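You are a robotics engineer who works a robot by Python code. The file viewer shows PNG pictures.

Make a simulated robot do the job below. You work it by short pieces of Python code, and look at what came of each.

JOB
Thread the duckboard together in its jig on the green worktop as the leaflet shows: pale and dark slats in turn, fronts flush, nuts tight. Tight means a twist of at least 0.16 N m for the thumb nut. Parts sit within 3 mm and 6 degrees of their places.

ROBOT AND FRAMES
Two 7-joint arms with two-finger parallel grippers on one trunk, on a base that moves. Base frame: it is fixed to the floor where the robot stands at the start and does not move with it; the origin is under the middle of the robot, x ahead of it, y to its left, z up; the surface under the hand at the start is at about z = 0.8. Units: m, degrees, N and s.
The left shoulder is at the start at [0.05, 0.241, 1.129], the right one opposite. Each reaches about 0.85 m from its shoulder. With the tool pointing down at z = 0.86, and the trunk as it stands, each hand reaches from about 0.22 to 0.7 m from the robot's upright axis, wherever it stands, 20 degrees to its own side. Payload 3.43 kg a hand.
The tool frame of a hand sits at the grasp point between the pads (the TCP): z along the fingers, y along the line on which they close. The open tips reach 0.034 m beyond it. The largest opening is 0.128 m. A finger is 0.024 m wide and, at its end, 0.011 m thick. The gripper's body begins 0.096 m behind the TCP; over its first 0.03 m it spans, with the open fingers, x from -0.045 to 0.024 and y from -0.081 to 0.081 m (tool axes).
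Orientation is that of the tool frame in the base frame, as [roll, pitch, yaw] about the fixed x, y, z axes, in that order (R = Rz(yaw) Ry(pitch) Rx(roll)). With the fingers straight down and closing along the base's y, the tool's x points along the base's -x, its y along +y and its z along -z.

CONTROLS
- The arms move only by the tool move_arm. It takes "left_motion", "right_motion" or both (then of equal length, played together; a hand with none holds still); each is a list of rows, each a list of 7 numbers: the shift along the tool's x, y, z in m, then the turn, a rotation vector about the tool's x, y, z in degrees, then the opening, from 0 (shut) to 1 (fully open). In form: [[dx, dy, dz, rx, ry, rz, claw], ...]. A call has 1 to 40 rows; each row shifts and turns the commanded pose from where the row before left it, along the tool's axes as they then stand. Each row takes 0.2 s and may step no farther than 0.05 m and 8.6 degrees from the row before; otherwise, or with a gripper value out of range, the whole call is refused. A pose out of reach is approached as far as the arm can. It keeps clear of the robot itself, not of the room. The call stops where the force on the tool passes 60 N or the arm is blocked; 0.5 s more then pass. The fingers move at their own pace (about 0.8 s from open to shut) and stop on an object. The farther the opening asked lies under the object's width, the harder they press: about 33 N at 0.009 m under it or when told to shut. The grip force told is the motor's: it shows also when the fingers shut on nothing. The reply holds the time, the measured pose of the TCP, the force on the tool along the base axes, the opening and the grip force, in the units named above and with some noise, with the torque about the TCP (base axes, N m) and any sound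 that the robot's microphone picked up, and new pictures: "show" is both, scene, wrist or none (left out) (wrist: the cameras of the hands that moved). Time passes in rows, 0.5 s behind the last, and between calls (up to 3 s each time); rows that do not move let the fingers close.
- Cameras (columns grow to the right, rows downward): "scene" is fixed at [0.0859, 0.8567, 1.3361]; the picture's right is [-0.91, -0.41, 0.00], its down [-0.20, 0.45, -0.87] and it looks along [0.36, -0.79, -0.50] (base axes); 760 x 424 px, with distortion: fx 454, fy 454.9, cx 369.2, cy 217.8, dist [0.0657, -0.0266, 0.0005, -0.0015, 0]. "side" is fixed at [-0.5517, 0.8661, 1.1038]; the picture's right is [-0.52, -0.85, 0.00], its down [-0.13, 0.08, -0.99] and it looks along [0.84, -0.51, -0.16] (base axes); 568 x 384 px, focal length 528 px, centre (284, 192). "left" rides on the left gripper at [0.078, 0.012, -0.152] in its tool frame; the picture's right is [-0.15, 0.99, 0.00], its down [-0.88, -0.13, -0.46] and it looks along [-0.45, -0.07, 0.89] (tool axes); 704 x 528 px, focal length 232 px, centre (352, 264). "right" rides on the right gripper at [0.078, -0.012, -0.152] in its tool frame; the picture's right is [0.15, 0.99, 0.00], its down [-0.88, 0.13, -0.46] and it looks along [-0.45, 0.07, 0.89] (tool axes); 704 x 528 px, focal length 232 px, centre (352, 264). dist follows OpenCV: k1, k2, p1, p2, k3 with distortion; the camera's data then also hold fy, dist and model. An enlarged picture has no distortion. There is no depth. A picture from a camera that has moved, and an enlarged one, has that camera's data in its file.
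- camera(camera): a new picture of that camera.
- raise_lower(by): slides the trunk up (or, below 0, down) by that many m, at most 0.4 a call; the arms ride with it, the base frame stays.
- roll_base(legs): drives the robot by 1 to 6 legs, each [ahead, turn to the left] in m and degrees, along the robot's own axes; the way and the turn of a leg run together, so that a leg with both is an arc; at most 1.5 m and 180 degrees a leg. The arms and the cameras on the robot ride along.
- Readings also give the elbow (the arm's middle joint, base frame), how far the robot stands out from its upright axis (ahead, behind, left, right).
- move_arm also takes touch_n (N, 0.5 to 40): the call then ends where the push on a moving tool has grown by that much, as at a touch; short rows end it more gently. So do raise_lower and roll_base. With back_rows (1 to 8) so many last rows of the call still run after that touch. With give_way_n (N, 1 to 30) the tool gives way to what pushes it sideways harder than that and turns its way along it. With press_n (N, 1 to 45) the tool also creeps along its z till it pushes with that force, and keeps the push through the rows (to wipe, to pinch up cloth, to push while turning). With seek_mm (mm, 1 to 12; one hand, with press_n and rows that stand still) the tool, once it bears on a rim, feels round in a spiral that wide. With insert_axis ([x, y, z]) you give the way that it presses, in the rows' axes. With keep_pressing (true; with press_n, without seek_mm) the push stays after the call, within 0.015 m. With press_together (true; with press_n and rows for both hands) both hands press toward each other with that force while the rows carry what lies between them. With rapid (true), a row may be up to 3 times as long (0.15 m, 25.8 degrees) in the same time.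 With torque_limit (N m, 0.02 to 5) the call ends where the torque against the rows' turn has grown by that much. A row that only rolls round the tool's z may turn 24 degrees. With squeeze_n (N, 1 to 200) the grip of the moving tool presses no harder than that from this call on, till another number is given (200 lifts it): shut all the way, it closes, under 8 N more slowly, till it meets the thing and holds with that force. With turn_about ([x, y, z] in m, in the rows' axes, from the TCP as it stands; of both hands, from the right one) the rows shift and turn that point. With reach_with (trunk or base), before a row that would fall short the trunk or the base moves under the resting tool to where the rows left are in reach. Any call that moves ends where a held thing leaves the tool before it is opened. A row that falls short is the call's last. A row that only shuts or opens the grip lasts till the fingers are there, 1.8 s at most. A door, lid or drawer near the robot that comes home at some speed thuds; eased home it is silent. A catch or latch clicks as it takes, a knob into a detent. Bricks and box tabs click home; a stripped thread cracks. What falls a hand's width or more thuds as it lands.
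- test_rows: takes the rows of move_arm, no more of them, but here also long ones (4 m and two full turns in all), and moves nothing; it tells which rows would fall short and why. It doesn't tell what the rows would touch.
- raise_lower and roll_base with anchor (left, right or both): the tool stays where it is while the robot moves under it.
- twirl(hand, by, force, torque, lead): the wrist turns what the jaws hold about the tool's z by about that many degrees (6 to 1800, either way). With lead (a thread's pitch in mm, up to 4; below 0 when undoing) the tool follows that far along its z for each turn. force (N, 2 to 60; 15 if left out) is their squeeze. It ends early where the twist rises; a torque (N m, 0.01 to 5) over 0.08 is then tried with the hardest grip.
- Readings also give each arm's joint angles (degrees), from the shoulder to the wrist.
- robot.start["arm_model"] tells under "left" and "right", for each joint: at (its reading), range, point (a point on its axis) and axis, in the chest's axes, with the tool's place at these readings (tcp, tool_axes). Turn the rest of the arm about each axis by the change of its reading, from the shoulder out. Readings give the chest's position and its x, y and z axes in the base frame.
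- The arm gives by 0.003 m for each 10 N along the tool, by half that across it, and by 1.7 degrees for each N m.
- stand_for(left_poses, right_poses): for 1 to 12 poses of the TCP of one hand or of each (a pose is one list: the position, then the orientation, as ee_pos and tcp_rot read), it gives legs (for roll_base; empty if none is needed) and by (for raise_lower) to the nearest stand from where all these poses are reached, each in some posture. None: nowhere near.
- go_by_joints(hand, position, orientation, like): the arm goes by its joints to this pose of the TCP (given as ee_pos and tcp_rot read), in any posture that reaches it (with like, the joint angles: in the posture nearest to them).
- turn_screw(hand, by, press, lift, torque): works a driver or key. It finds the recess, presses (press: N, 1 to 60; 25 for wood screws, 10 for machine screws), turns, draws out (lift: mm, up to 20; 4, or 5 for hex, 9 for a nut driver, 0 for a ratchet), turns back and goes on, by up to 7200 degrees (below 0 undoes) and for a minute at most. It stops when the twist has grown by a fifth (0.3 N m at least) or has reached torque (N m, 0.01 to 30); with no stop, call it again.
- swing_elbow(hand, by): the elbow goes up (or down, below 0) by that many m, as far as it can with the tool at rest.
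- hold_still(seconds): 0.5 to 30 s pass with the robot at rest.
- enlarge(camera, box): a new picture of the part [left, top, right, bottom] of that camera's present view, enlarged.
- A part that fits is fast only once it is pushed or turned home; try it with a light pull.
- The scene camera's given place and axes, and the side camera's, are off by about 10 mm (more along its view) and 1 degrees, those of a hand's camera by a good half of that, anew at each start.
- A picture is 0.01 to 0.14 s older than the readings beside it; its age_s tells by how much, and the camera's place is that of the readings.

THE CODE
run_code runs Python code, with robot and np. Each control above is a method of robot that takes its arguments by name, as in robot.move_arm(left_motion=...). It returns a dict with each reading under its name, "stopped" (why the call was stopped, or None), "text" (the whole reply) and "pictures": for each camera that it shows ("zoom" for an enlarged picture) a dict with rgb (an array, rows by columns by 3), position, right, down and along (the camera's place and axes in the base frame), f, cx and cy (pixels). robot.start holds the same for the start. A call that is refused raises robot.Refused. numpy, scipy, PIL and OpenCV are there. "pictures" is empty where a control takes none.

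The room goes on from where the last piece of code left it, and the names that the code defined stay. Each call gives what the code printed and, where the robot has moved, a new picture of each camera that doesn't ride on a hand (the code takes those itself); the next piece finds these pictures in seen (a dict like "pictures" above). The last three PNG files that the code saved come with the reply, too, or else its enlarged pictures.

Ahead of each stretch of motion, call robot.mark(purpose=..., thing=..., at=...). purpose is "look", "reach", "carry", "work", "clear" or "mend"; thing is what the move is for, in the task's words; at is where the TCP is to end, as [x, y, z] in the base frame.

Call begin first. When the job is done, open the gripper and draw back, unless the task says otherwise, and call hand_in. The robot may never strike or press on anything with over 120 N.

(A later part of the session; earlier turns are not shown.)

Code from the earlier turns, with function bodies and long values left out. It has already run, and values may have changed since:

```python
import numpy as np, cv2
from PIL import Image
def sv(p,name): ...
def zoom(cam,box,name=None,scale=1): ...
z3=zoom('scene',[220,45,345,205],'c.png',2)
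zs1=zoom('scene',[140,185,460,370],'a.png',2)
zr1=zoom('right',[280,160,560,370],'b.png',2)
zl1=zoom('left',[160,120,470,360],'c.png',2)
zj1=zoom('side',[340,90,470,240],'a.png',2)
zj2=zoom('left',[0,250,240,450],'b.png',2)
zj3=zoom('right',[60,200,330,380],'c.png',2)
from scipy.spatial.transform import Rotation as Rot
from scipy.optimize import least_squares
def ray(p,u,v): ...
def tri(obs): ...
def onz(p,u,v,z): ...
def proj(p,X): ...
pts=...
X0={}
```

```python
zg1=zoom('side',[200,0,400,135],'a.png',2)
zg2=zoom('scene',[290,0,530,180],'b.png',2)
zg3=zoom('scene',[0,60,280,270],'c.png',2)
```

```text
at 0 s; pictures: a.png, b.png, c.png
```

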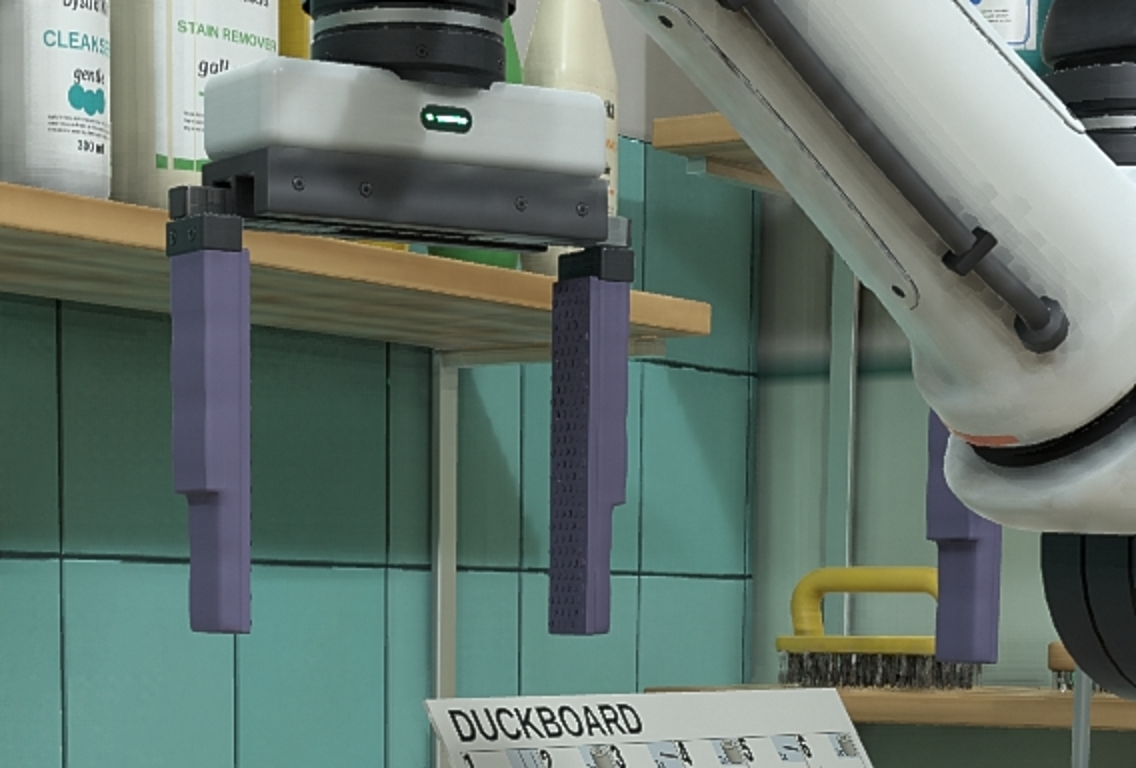

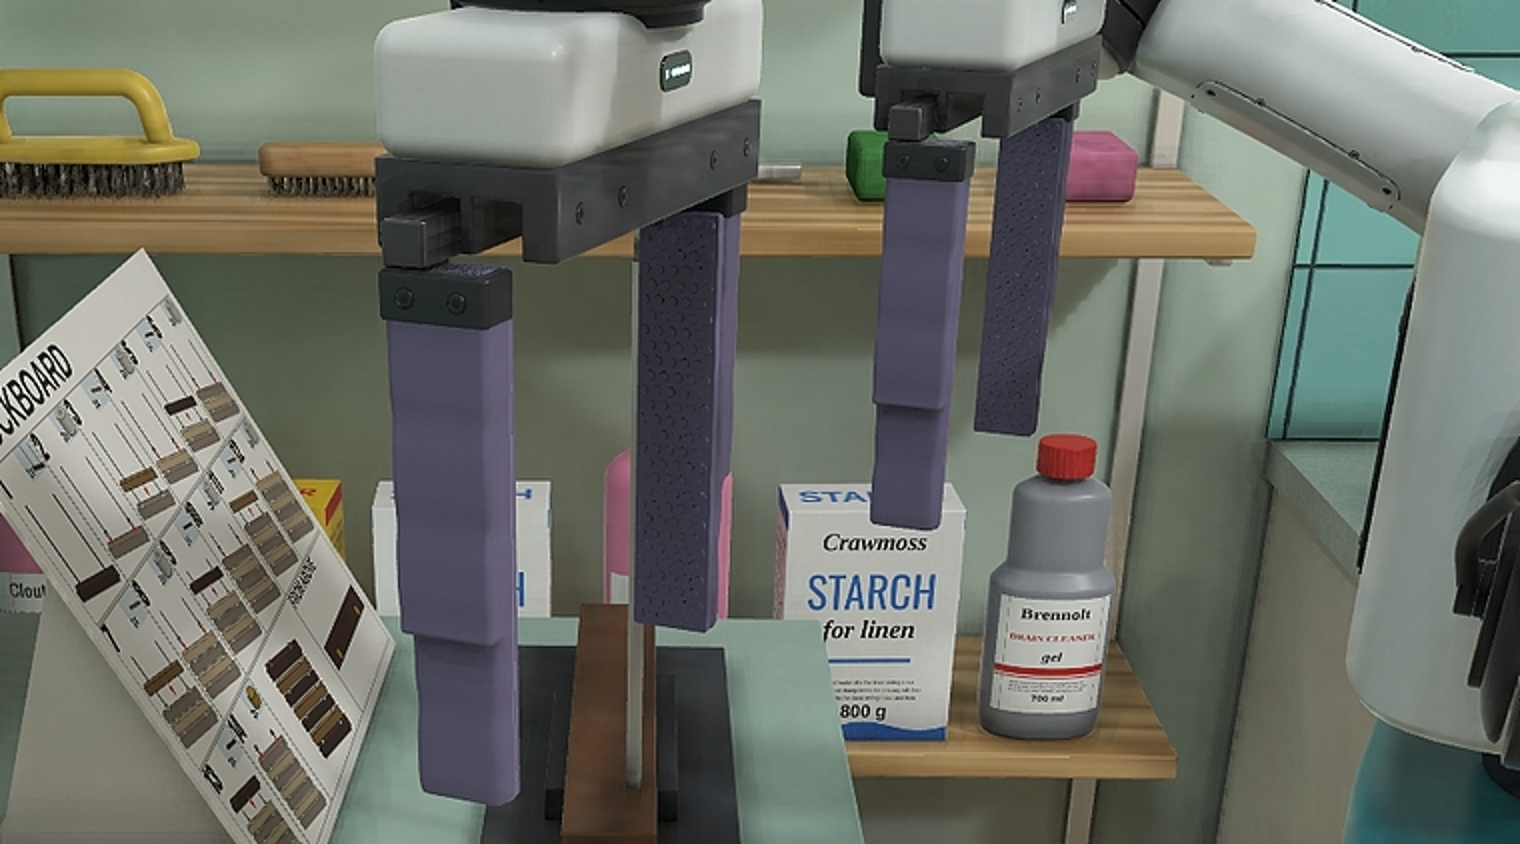

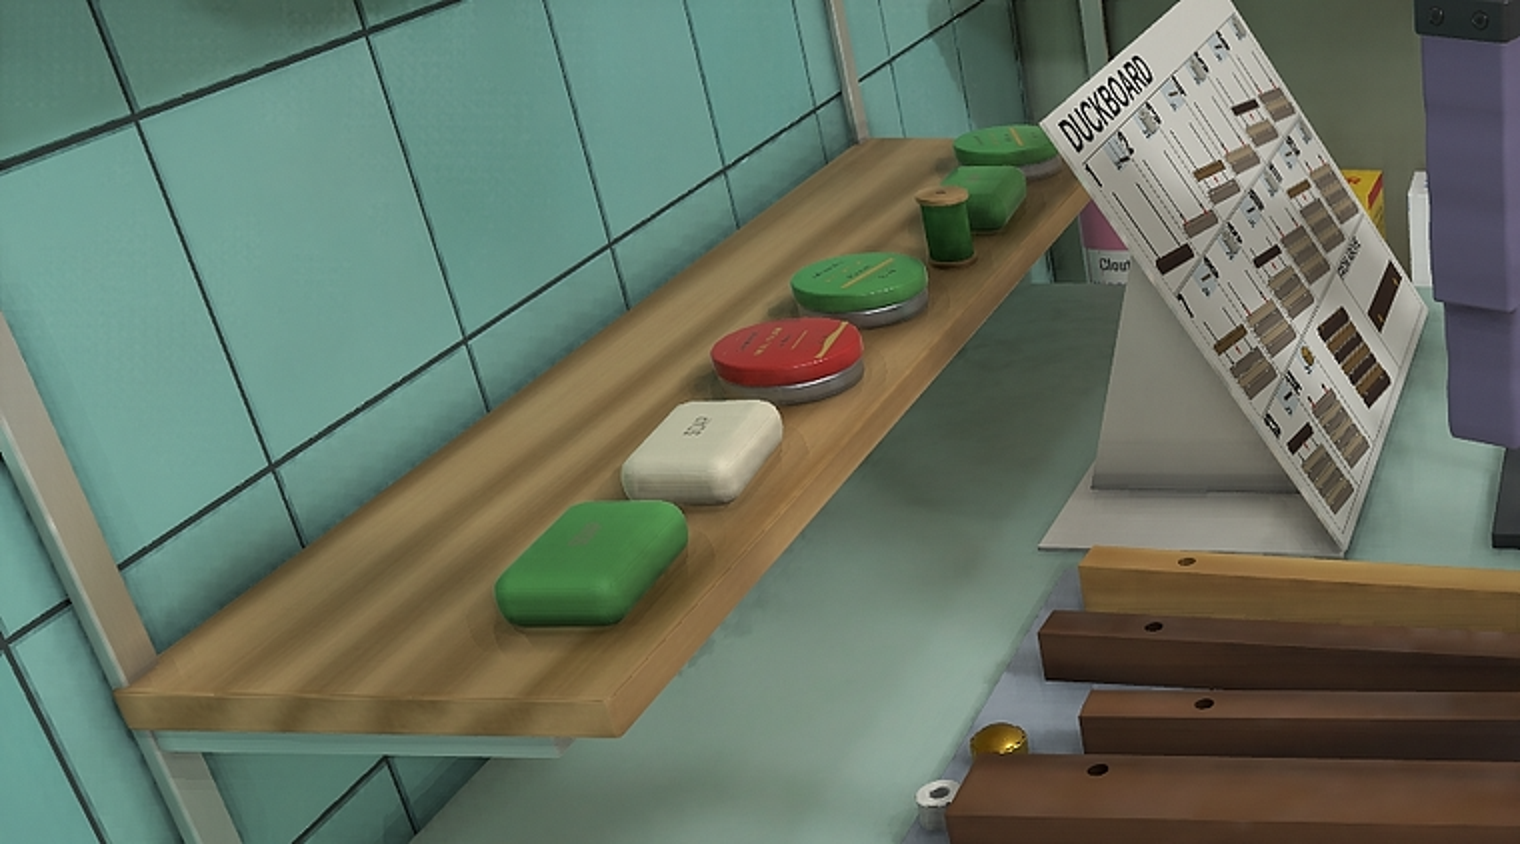

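```python
zt1=zoom('right',[215,200,332,288]); zt2=zoom('right',[385,225,502,313])
zt3=zoom('left',[215,225,332,313]); zt4=zoom('left',[385,200,502,288])
im=np.vstack([np.hstack([zt1['rgb'],zt2['rgb']]),np.hstack([zt3['rgb'],zt4['rgb']])])
Image.fromarray(im.astype(np.uint8)).save('a.png')
zsd=zoom('side',[225,185,405,305],'b.png',2)
zsd2=zoom('side',[80,100,300,245],'c.png',2)
```

```text
at 0 s; pictures: a.png, b.png, c.png
```

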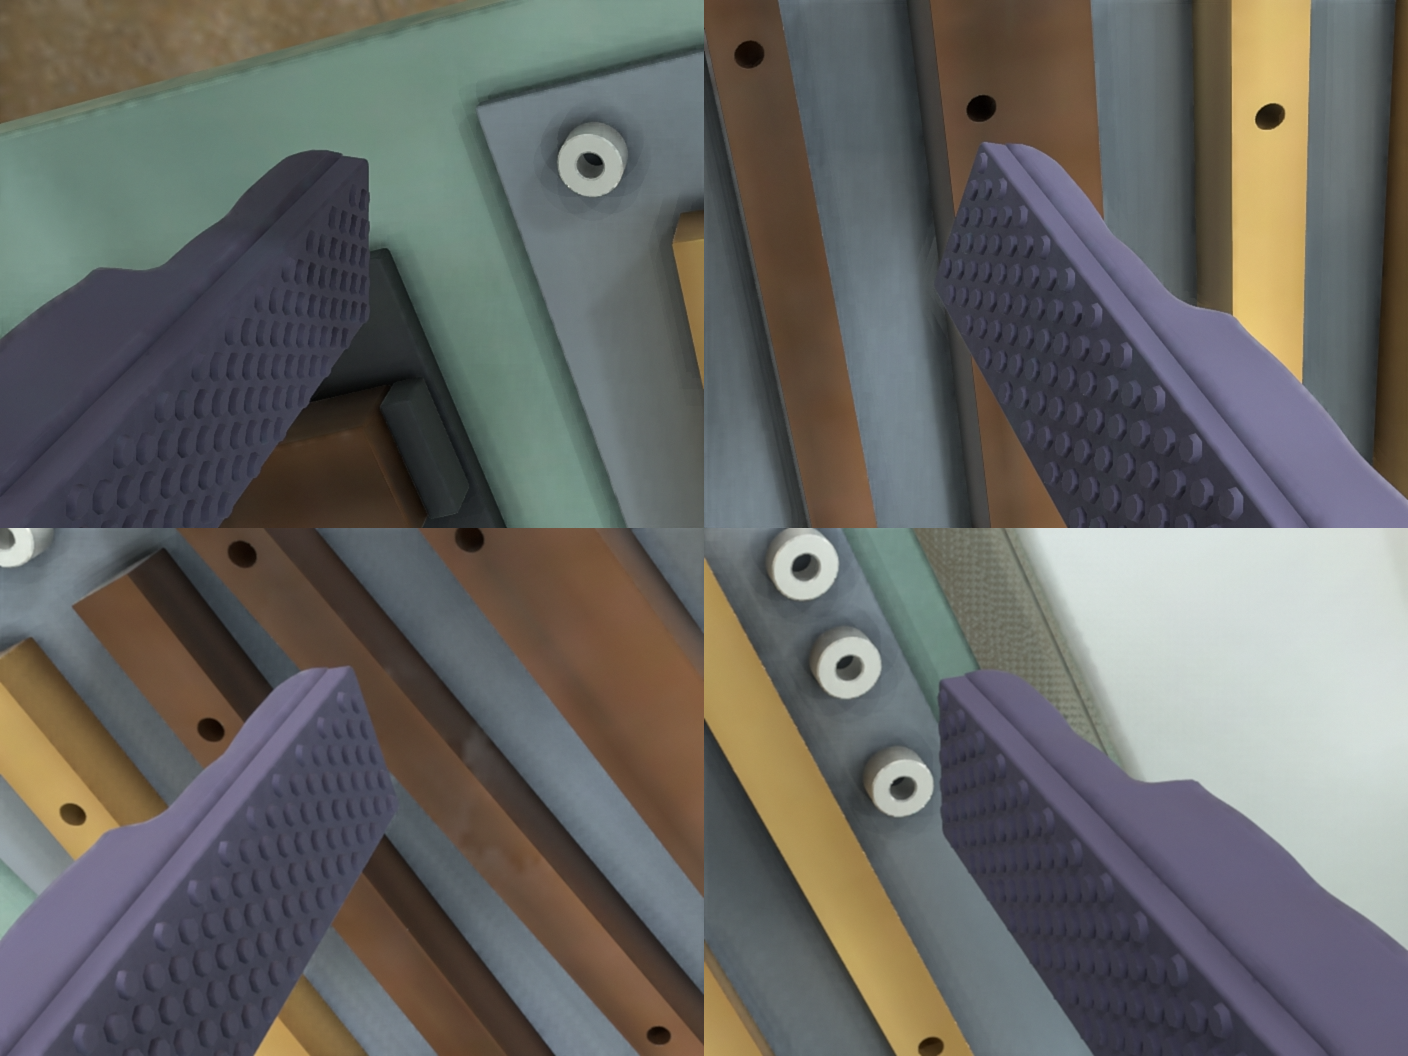

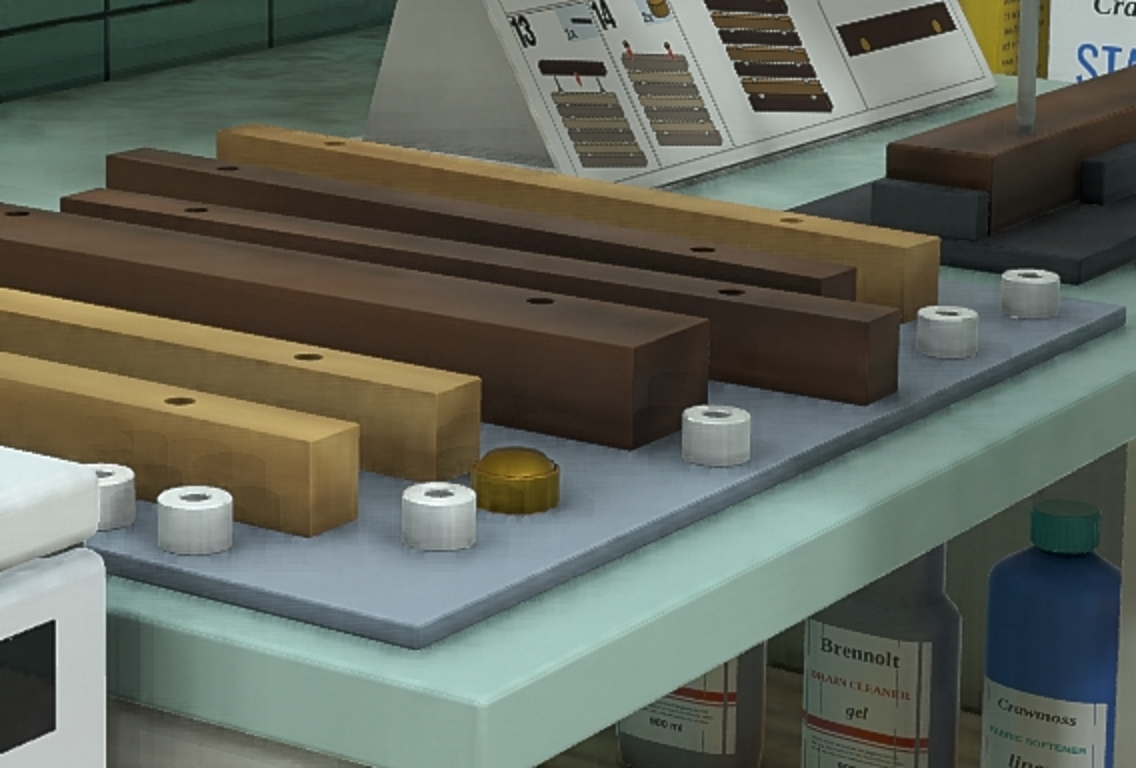

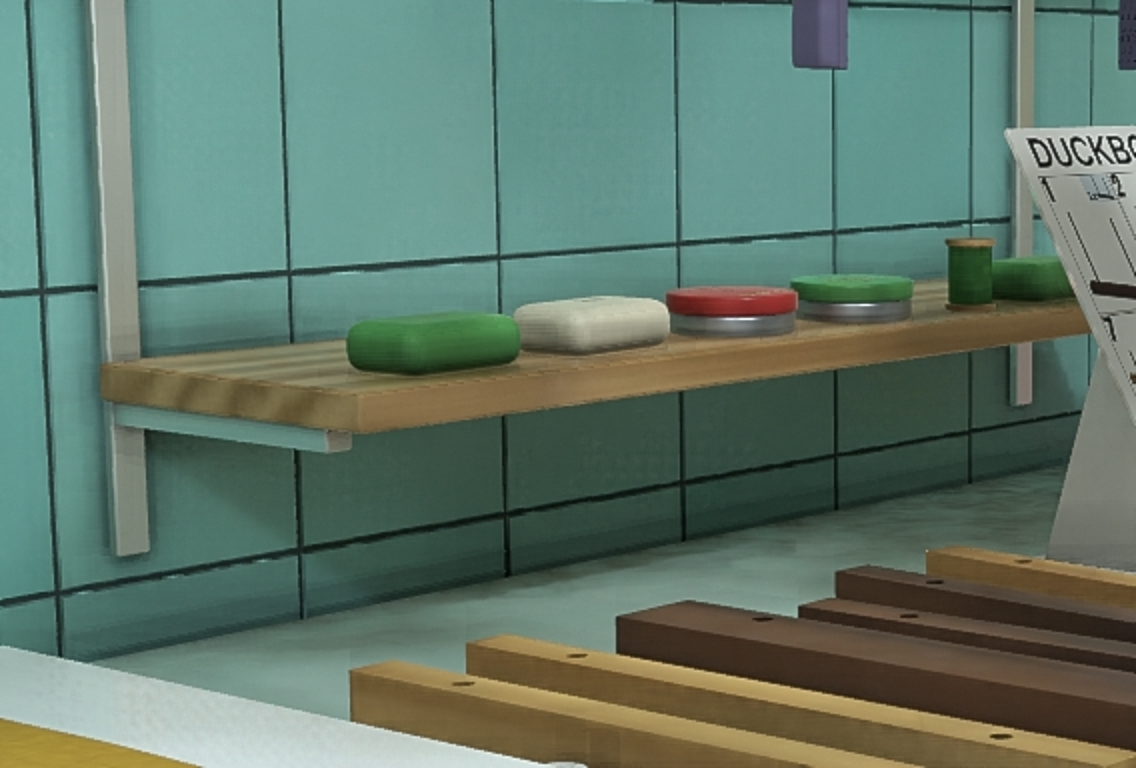

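```python
def RofE(e): return Rot.from_euler('xyz',e,degrees=True).as_matrix()
def camR(p): return np.column_stack([p['right'],p['down'],p['along']])
def corr(p,c):
    R=camR(p); U,_,Vt=np.linalg.svd(R); R=U@Vt
    q=dict(p); R2=R@Rot.from_rotvec(c[3:6]).as_matrix()
    q['position']=np.array(p['position'])+R@c[:3]; q['right'],q['down'],q['along']=R2.T
    if len(c)>6: q['f']=p['f']*(1+c[6])
    return q
OBS=[]  # (pic, cam, u, v, name, sigma)
def add(p,cam,d,s=2,sig=1.0,off=(0,0)):
    for k,q in d.items():
        if q: OBS.append((p,cam,(q[0]-off[0]+0.5)/s,(q[1]-off[1]+0.5)/s,k,sig))
for i,(p,c) in enumerate(((zs1,'scene'),(zr1,'right'),(zl1,'left'))):
    add(p,c,{k:v[i] for k,v in pts.items() if k[0]!='N'},sig=0.7)
    add(p,c,{k:v[i] for k,v in pts.items() if k[0]=='N'},sig=4)
add(zsd,'side',dict(S1=(1030,274),S2=(947,312),S3=(716,413),S4=(438,492),S5=(195,496),P1a=(792,220),P1b=(335,143),D1a=(702,250),D1b=(227,168),D2a=(732,292),D2b=(196,209),Wa=(540,301),Wb=(17,213),P2a=(308,357),P3a=(179,401),rA=(1026,130),mat1=(1126,307),mat2=(416,631),jig1=(1081,259)),sig=0.8)
add(zsd2,'side',dict(P2b=(576,656),P3b=(463,684),Wb=(763,619),shelf=(358,395),leafTL=(1005,129)),sig=0.8)
add(zg3,'scene',dict(shelf=(607,700),leafTL=(1039,123)),sig=1)
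add(zs1,'scene',dict(mat1=(1327,93),mat2=(1418,806),jig1=(1242,41)),sig=1.2)
add(zr1,'right',dict(mat1=(75,290)),sig=1)
add(zl1,'left',dict(mat1=(94,532),jig1=(99,641)),sig=1.5)
add(zj1,'side',dict(rA=(479,587),rB=(644,531),leafTR=(272,160),leafBR=(453,553)),sig=1.2)
add(z3,'scene',dict(rA=(1292,646),leafTR=(742,45),leafBR=(1026,492)),sig=2)
add(zj2,'left',dict(rA=(858,308),rB=(545,512),jig2=(430,438),tab1=(226,402)),sig=2.5)
add(zj3,'right',dict(rB=(483,605),jig2=(330,482),tab1=(67,374)),sig=2.5)
add(zg2,'scene',dict(jig2=(724,648),tab1=(818,620)),sig=1.5)
add(zg1,'side',dict(rAtop=(1082,672)),sig=2)
add(zj2,'left',dict(rAtop=(2,1036)),sig=5)
# finger corners
st=robot.start
FIX={}
for h in ('left','right'):
    R=RofE(st[h+'_tcp_rot']);P=np.array(st[h+'_ee_pos'])
    for sx in (1,-1):
        for sy in (1,-1):
            FIX[f'{h[0]}{"p" if sx>0 else "m"}{"p" if sy>0 else "m"}']=P+R@np.array([0.012*sx,0.064*sy,0.034])
add(zt1,'right',dict(rpm=(368,159),rmm=(368,316)),s=1,sig=4)
add(zt2,'right',dict(rpp=(983,142),rmp=(937,291)),s=1,sig=4,off=(704,0))
add(zt3,'left',dict(lpm=(351,666),lmm=(397,812)),s=1,sig=4,off=(0,528))
add(zt4,'left',dict(lpp=(940,680),lmp=(942,832)),s=1,sig=4,off=(704,528))
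add(zg2,'scene',dict(lmm=(635,622),lpm=(713,632),rmm=(975,431),rpm=(1035,436)),sig=1.5)
add(zg1,'side',dict(lmm=(549,633),lpm=(588,635)),sig=1.5)
CAMS=['scene','side','left','right']
PRI={'scene':(0.010,1.0),'side':(0.010,1.0),'left':(0.005,0.6),'right':(0.005,0.6)}
def BA(OBS,CC=None,groups=None,verbose=True):
    names=sorted({o[4] for o in OBS if o[4] not in FIX})
    init=[]
    for n in names:
        ob=[(corr(o[0],CC[o[1]]) if CC else o[0],o[2],o[3]) for o in OBS if o[4]==n]
        init.append(tri(ob)[0] if len(ob)>1 else onz(*ob[0],0.84))
    groups=groups or []
    x0=np.concatenate([np.concatenate([CC[c] for c in CAMS]) if CC else np.zeros(24),np.ravel(init)])
    pics={}
    for i,o in enumerate(OBS): pics.setdefault(id(o[0]),[]).append(i)
    def unpack(x):
        C={c:x[6*i:6*i+6] for i,c in enumerate(CAMS)}
        X=dict(zip(names,x[24:].reshape(-1,3)));X.update(FIX);return C,X
    def res(x,raw=False):
        C,X=unpack(x);r=np.zeros((len(OBS),2))
        for ids in pics.values():
            q=corr(OBS[ids[0]][0],C[OBS[ids[0]][1]])
            r[ids]=(proj(q,np.array([X[OBS[i][4]] for i in ids]))-np.array([OBS[i][2:4] for i in ids]))/np.array([OBS[i][5] for i in ids])[:,None]
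        if raw: return r
        e=[r.ravel()]
        for c in CAMS: e+= [C[c][:3]/PRI[c][0],C[c][3:]/np.radians(PRI[c][1])]
        for g in groups:
            zz=np.array([X[n][2] for n in g if n in X]);e.append((zz-zz.mean())/0.0002)
        return np.concatenate(e)
    s=least_squares(res,x0,x_scale=0.001,loss='soft_l1',f_scale=2.0)
    C,X=unpack(s.x);r=res(s.x,True)
    if verbose:
        print('rms',np.sqrt((r**2).mean()))
        for o,rr in zip(OBS,r):
            if np.abs(rr).max()>2.2: print('  big',o[1],o[4],rr)
        for c in CAMS: print(c,C[c][:3]*1000,np.degrees(C[c][3:]))
    return C,X
G=[[f'S{i}' for i in range(1,13)],[s+e for s in ['P1','D1','D2','P2','P3'] for e in 'ab'],['Wa','Wb'],['rA','rB']]
CC,X=BA(OBS,groups=G)
TH=np.radians(23)
def uv(p,th=None):
    th=TH if th is None else th
    return np.array([p[0]*np.cos(th)+p[1]*np.sin(th),-p[0]*np.sin(th)+p[1]*np.cos(th),p[2]])
for k in X:
    if k not in FIX: print(k,X[k],uv(X[k]))
for s in ['P1','D1','D2','W','P2','P3']:
    d=X[s+'b']-X[s+'a'];print(s,np.linalg.norm(d),np.degrees(np.arctan2(d[1],d[0])))
d=X['rA']-X['rB'];print(np.linalg.norm(d),np.degrees(np.arctan2(d[1],d[0])))
```

```text
rms 1.2585974841989322
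  big left jig1 [-4.1018  0.5328]
  big side rAtop [ 2.4057 -1.9908]
  big left rAtop [19.2202  0.1422]
scene [-10.7096  10.544   -3.8574] [-0.4544 -0.5174 -0.133 ]
side [ 1.8116 -3.5325  0.0158] [-0.0117  0.2897 -0.3131]
left [ 4.084  -0.1402  0.271 ] [ 0.3365 -0.5563  0.5059]
right [-1.3948 -4.5928  7.3034] [-0.2059  0.2552 -0.2207]
D1a [0.4261 0.1141 0.8369] [ 0.4368 -0.0614  0.8369]
D1b [0.6533 0.1918 0.8369] [ 0.6763 -0.0787  0.8369]
D2a [0.3649 0.1477 0.8369] [ 0.3936 -0.0066  0.8369]
D2b [0.5843 0.2447 0.837 ] [ 0.6335 -0.0031  0.837 ]
N1 [0.272  0.3023 0.8176] [0.3685 0.172  0.8176]
N2 [0.6767 0.291  0.8178] [0.7366 0.0035 0.8178]
P1a [0.4512 0.0513 0.8369] [ 0.4354 -0.1291  0.8369]
P1b [0.6803 0.1228 0.8369] [ 0.6742 -0.1528  0.8369]
P2a [0.3601 0.3254 0.8369] [0.4586 0.1588 0.8369]
P2b [0.5824 0.4164 0.8369] [0.6988 0.1558 0.8369]
P3a [0.3325 0.3881 0.837 ] [0.4577 0.2274 0.837 ]
P3b [0.5544 0.4794 0.837 ] [0.6977 0.2246 0.837 ]
S1 [ 0.3802 -0.009   0.8221] [ 0.3464 -0.1568  0.8221]
S10 [0.5215 0.3502 0.822 ] [0.6168 0.1186 0.822 ]
S11 [0.6389 0.4028 0.822 ] [0.7455 0.1212 0.822 ]
S12 [0.6687 0.3437 0.822 ] [0.7498 0.0551 0.822 ]
S2 [0.3496 0.0597 0.822 ] [ 0.3452 -0.0817  0.822 ]
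S3 [0.2803 0.2189 0.822 ] [0.3436 0.092  0.822 ]
S4 [0.251  0.3448 0.8221] [0.3658 0.2194 0.8221]
S5 [0.2838 0.4091 0.822 ] [0.4211 0.2657 0.822 ]
S6 [0.3198 0.4226 0.822 ] [0.4595 0.264  0.822 ]
S7 [0.3685 0.4457 0.822 ] [0.5134 0.2663 0.822 ]
S8 [0.4057 0.4587 0.822 ] [0.5527 0.2637 0.822 ]
S9 [0.4531 0.4755 0.822 ] [0.6029 0.2607 0.822 ]
Wa [0.3699 0.2267 0.8421] [0.4291 0.0642 0.8421]
Wb [0.5915 0.3195 0.8421] [0.6693 0.0629 0.8421]
jig1 [ 0.4276 -0.08    0.8108] [ 0.3624 -0.2407  0.8108]
jig2 [ 0.5784 -0.4332  0.8111] [ 0.3632 -0.6247  0.8111]
leafBR [ 0.7895 -0.3608  0.8042] [ 0.5858 -0.6406  0.8042]
leafTL [0.7799 0.0763 1.0634] [ 0.7477 -0.2345  1.0634]
leafTR [ 0.9345 -0.314   1.0626] [ 0.7375 -0.6542  1.0626]
mat1 [ 0.3703 -0.0497  0.8066] [ 0.3215 -0.1904  0.8066]
mat2 [0.1905 0.3907 0.8052] [0.328  0.2852 0.8052]
rA [ 0.5144 -0.1293  0.8464] [ 0.423  -0.3201  0.8464]
rAtop [ 0.6012 -0.215   1.084 ] [ 0.4694 -0.4328  1.084 ]
rB [ 0.6075 -0.3497  0.8464] [ 0.4226 -0.5593  0.8464]
shelf [0.6844 0.4804 0.9481] [0.8177 0.1748 0.9481]
tab1 [ 0.5479 -0.5417  0.7993] [ 0.2927 -0.7127  0.7993]
P1 0.2399907895225425 17.345534166447077
D1 0.24015375155682145 18.88497321106964
D2 0.2398669813977509 23.848793154968426
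W 0.2402332655205335 22.70647733024175
P2 0.2402234690163336 22.26481500527452
P3 0.24001729244177145 22.342991310286394
0.239237225664889 112.89557660075003
at 0 s; pictures: none, as the robot has not moved
```

```python
OBS=[o for o in OBS if o[4]!='rAtop']
CC,X=BA(OBS,CC,groups=G)
def cp(p,cam): return corr(p,CC[cam])
o,d=ray(cp(zj2,'left'),1,518)
t=np.dot(X['rA'][:2]-o[:2],d[:2])/np.dot(d[:2],d[:2]);print('rod top',o+t*d,X['rA'])
zf1=zoom('right',[150,0,620,200],'a.png',2)
zf2=zoom('left',[60,0,600,200],'b.png',2)
zf3=zoom('side',[200,230,568,384],'c.png',2)
```

```text
rms 0.44477824340515043
  big left jig1 [-3.9361  0.5374]
scene [-10.8812  10.3982  -3.8421] [-0.4579 -0.5162 -0.1055]
side [ 1.6145 -3.6415  0.4026] [-0.0175  0.2989 -0.3032]
left [ 4.1672 -0.422   0.3465] [ 0.2694 -0.5799  0.534 ]
right [-1.242  -4.6592  7.2138] [-0.2304  0.2121 -0.1994]
rod top [ 0.5138 -0.1301  1.1297] [ 0.5147 -0.1296  0.8462]
at 0 s; pictures: a.png, b.png, c.png
```

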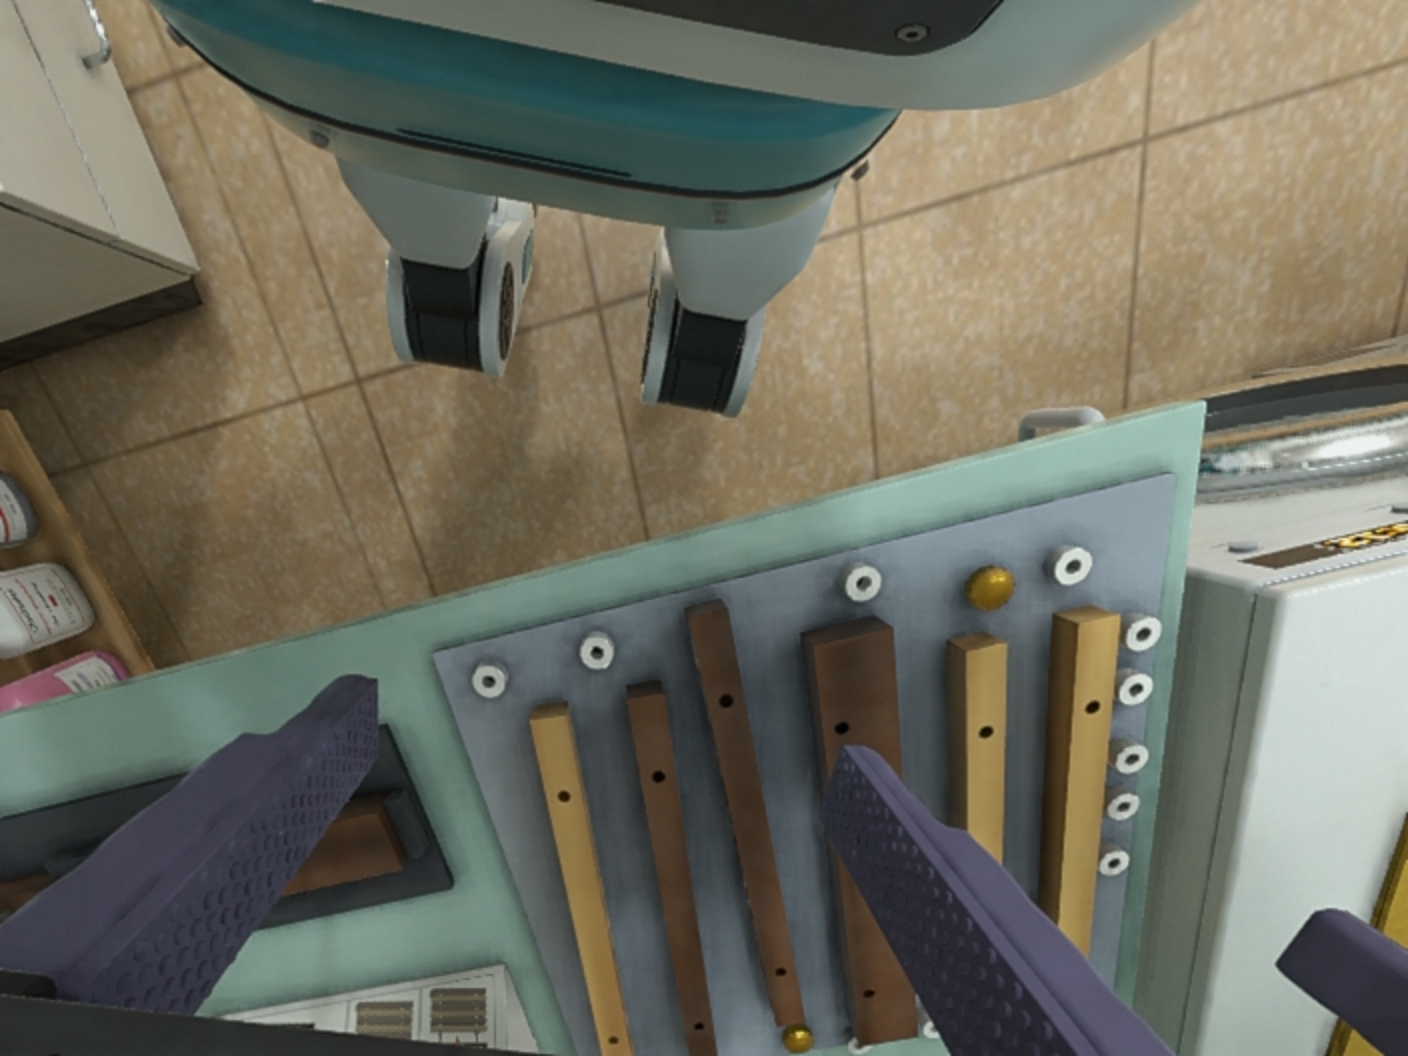

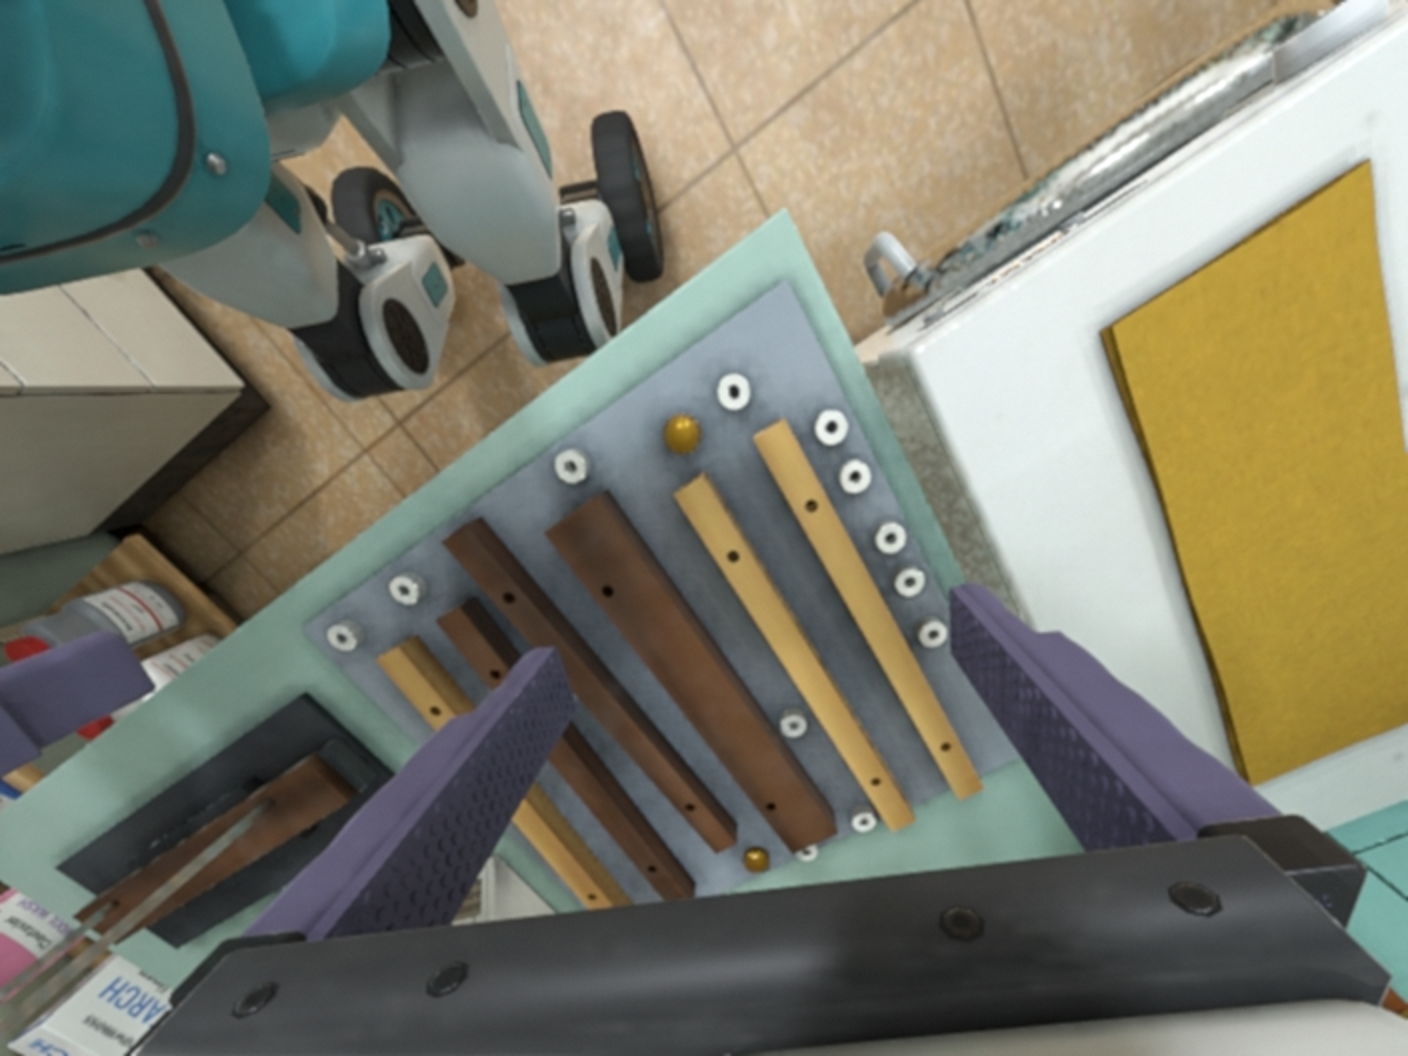

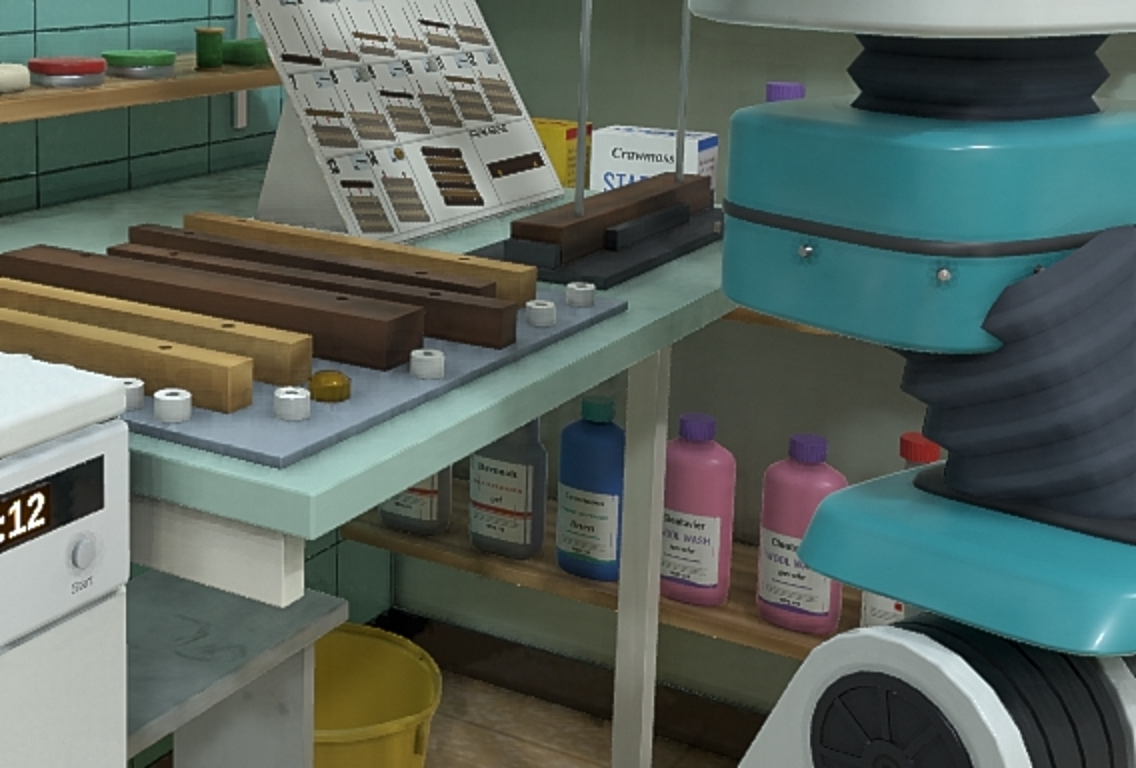

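```python
r1=cp(zf1,'right');l1=cp(zf2,'left');s3=cp(zf3,'side')
def T2(*obs): 
    x,e=tri([(p,u/2,v/2) for p,u,v in obs]);return x,uv(x),e
print('knee L',T2((r1,735,415),(l1,600,355)))
print('knee R',T2((r1,497,375),(l1,410,390)))
print('washer corner',T2((r1,1262,597),(l1,915,352),(s3,120,385)))
print('handle',T2((r1,1035,415),(l1,880,240)))
print('table corner',T2((r1,1204,402),(l1,786,208),(s3,314,492)))
print('waist bolt',T2((r1,720,212),(l1,148,238)),T2((r1,860,170),(l1,216,163)))
print('wheel',onz(l1,650/2,275/2,0.1),onz(l1,612/2,115/2,0.1))
print('cabinet',T2((r1,197,272),(l1,245,390)))
AM=st['arm_model']
def fk(q,h='right',allp=False):
    m=AM[h];R=np.eye(3);t=np.zeros(3);ps=[];ax=[]
    for i in range(7):
        a=np.array(m['axis'][i]);a=a/np.linalg.norm(a);p=np.array(m['point'][i])
        ps.append(R@p+t);ax.append(R@a)
        Ri=Rot.from_rotvec(a*np.radians(q[i]-m['at'][i])).as_matrix()
        t=R@(p-Ri@p)+t;R=R@Ri
    P=R@np.array(m['tcp'])+t;RR=R@np.array(m['tool_axes']).T
    return (P,RR,np.array(ps),np.array(ax)) if allp else (P,RR)
for q4 in (2,20,30,40,144):
    q=list(AM['right']['at']);q[3]=q4;ps=fk(q,allp=True)[2];print(q4,np.linalg.norm(ps[5]-ps[1]))
print(fk([0]*7,allp=True))
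```

```text
knee L (array([0.1877, 0.1757, 0.4565]), array([0.2414, 0.0884, 0.4565]), [np.float64(1.2), np.float64(1.2)])
knee R (array([ 0.1878, -0.0701,  0.4496]), array([ 0.1455, -0.1379,  0.4496]), [np.float64(0.1), np.float64(0.1)])
washer corner (array([0.2491, 0.461 , 0.8411]), array([0.4094, 0.327 , 0.8411]), [np.float64(5.9), np.float64(4.4), np.float64(3.4)])
handle (array([0.1237, 0.5311, 0.3671]), array([0.3214, 0.4406, 0.3671]), [np.float64(7.1), np.float64(7.1)])
table corner (array([0.1523, 0.3946, 0.7986]), array([0.2943, 0.3037, 0.7986]), [np.float64(1.0), np.float64(1.3), np.float64(0.8)])
waist bolt (array([0.1389, 0.0779, 0.9229]), array([0.1583, 0.0174, 0.9229]), [np.float64(0.4), np.float64(0.4)]) (array([0.1185, 0.1279, 0.9242]), array([0.1591, 0.0714, 0.9242]), [np.float64(0.6), np.float64(0.6)])
wheel [0.0654 0.2061 0.1   ] [-0.1364  0.1979  0.1   ]
cabinet (array([ 0.1183, -0.5193,  0.1283]), array([-0.094 , -0.5242,  0.1283]), [np.float64(1.6), np.float64(1.6)])
2 0.6105752287499802
20 0.607666299405121
30 0.5995668916334659
40 0.5869057565960631
144 0.22682476916854996
(array([ 0.0501, -0.2412, -0.846 ]), array([[-1.    ,  0.0001,  0.    ],
       [ 0.0001,  1.    , -0.    ],
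       [-0.    , -0.    , -1.    ]]), array([[ 0.05  , -0.1768,  0.    ],
       [ 0.05  , -0.2412,  0.    ],
       [ 0.05  , -0.2411, -0.093 ],
       [ 0.0701, -0.2412, -0.31  ],
       [ 0.0501, -0.2411, -0.406 ],
       [ 0.0501, -0.2411, -0.61  ],
       [ 0.0501, -0.2411, -0.665 ]]), array([[ 0.    , -1.    ,  0.    ],
       [-1.    ,  0.    , -0.    ],
       [ 0.0001, -0.0001, -1.    ],
       [-0.    , -1.    ,  0.    ],
       [ 0.0001,  0.0001, -1.    ],
       [ 0.    , -1.    , -0.    ],
       [ 0.    , -0.    , -1.    ]]))
at 0 s; pictures: none, as the robot has not moved
```

```python
TH=np.radians(22.9)
def xy(u,v=None,z=None):
    if v is None: u,v,z=u
    return np.array([u*np.cos(TH)-v*np.sin(TH),u*np.sin(TH)+v*np.cos(TH),z])
def Rtool(az,tilt=0):
    # az: azimuth (table frame, deg) of the camera side / of the fingers' lean; camera on the upper side
    a=np.radians(az)+TH;t=np.radians(tilt)
    h=np.array([np.cos(a),np.sin(a),0]);up=np.array([0,0,1.])
    z=h*np.sin(t)-up*np.cos(t);x=h*np.cos(t)+up*np.sin(t)
    return np.column_stack([x,np.cross(z,x),z])
def eul(R): return Rot.from_matrix(R).as_euler('xyz',degrees=True)
def pose(P,R): return [float(a) for a in list(P)+list(eul(R))]
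def rel(P0,R0,P1,R1,g):
    return [float(a) for a in list(R0.T@(P1-P0))+list(np.degrees(Rot.from_matrix(R0.T@R1).as_rotvec()))]+[float(g)]
P0=np.array(st['right_ee_pos']);R0_=RofE(st['right_tcp_rot'])
r=robot.test_rows(right_motion=[rel(P0,R0_,xy(0.45,-0.1,0.9),Rtool(60,0),1)])
print(r)
ps=[pose(xy(0.7366,0.0035,0.842),Rtool(90)),pose(xy(0.578,0.226,0.845),Rtool(0)),pose(xy(0.423,-0.559,1.19),Rtool(-60)),pose(xy(0.423,-0.44,1.2),Rtool(-90)),
    pose(xy(0.405,-0.32,0.875),Rtool(0,40)),pose(xy(0.405,-0.32,1.18),Rtool(0,40)),pose(xy(0.405,0.26,0.84),Rtool(20,40)),pose(xy(0.346,-0.157,0.842),Rtool(0))]
print(robot.stand_for(right_poses=ps))
```

```text
{'stopped': None, 'text': 'every row is in reach', 'every row is in reach': '', 'pictures': {}}
{'stopped': None, 'text': 'legs: None\nby: None', 'legs': None, 'by': None, 'pictures': {}}
at 0 s; pictures: scene, side
```

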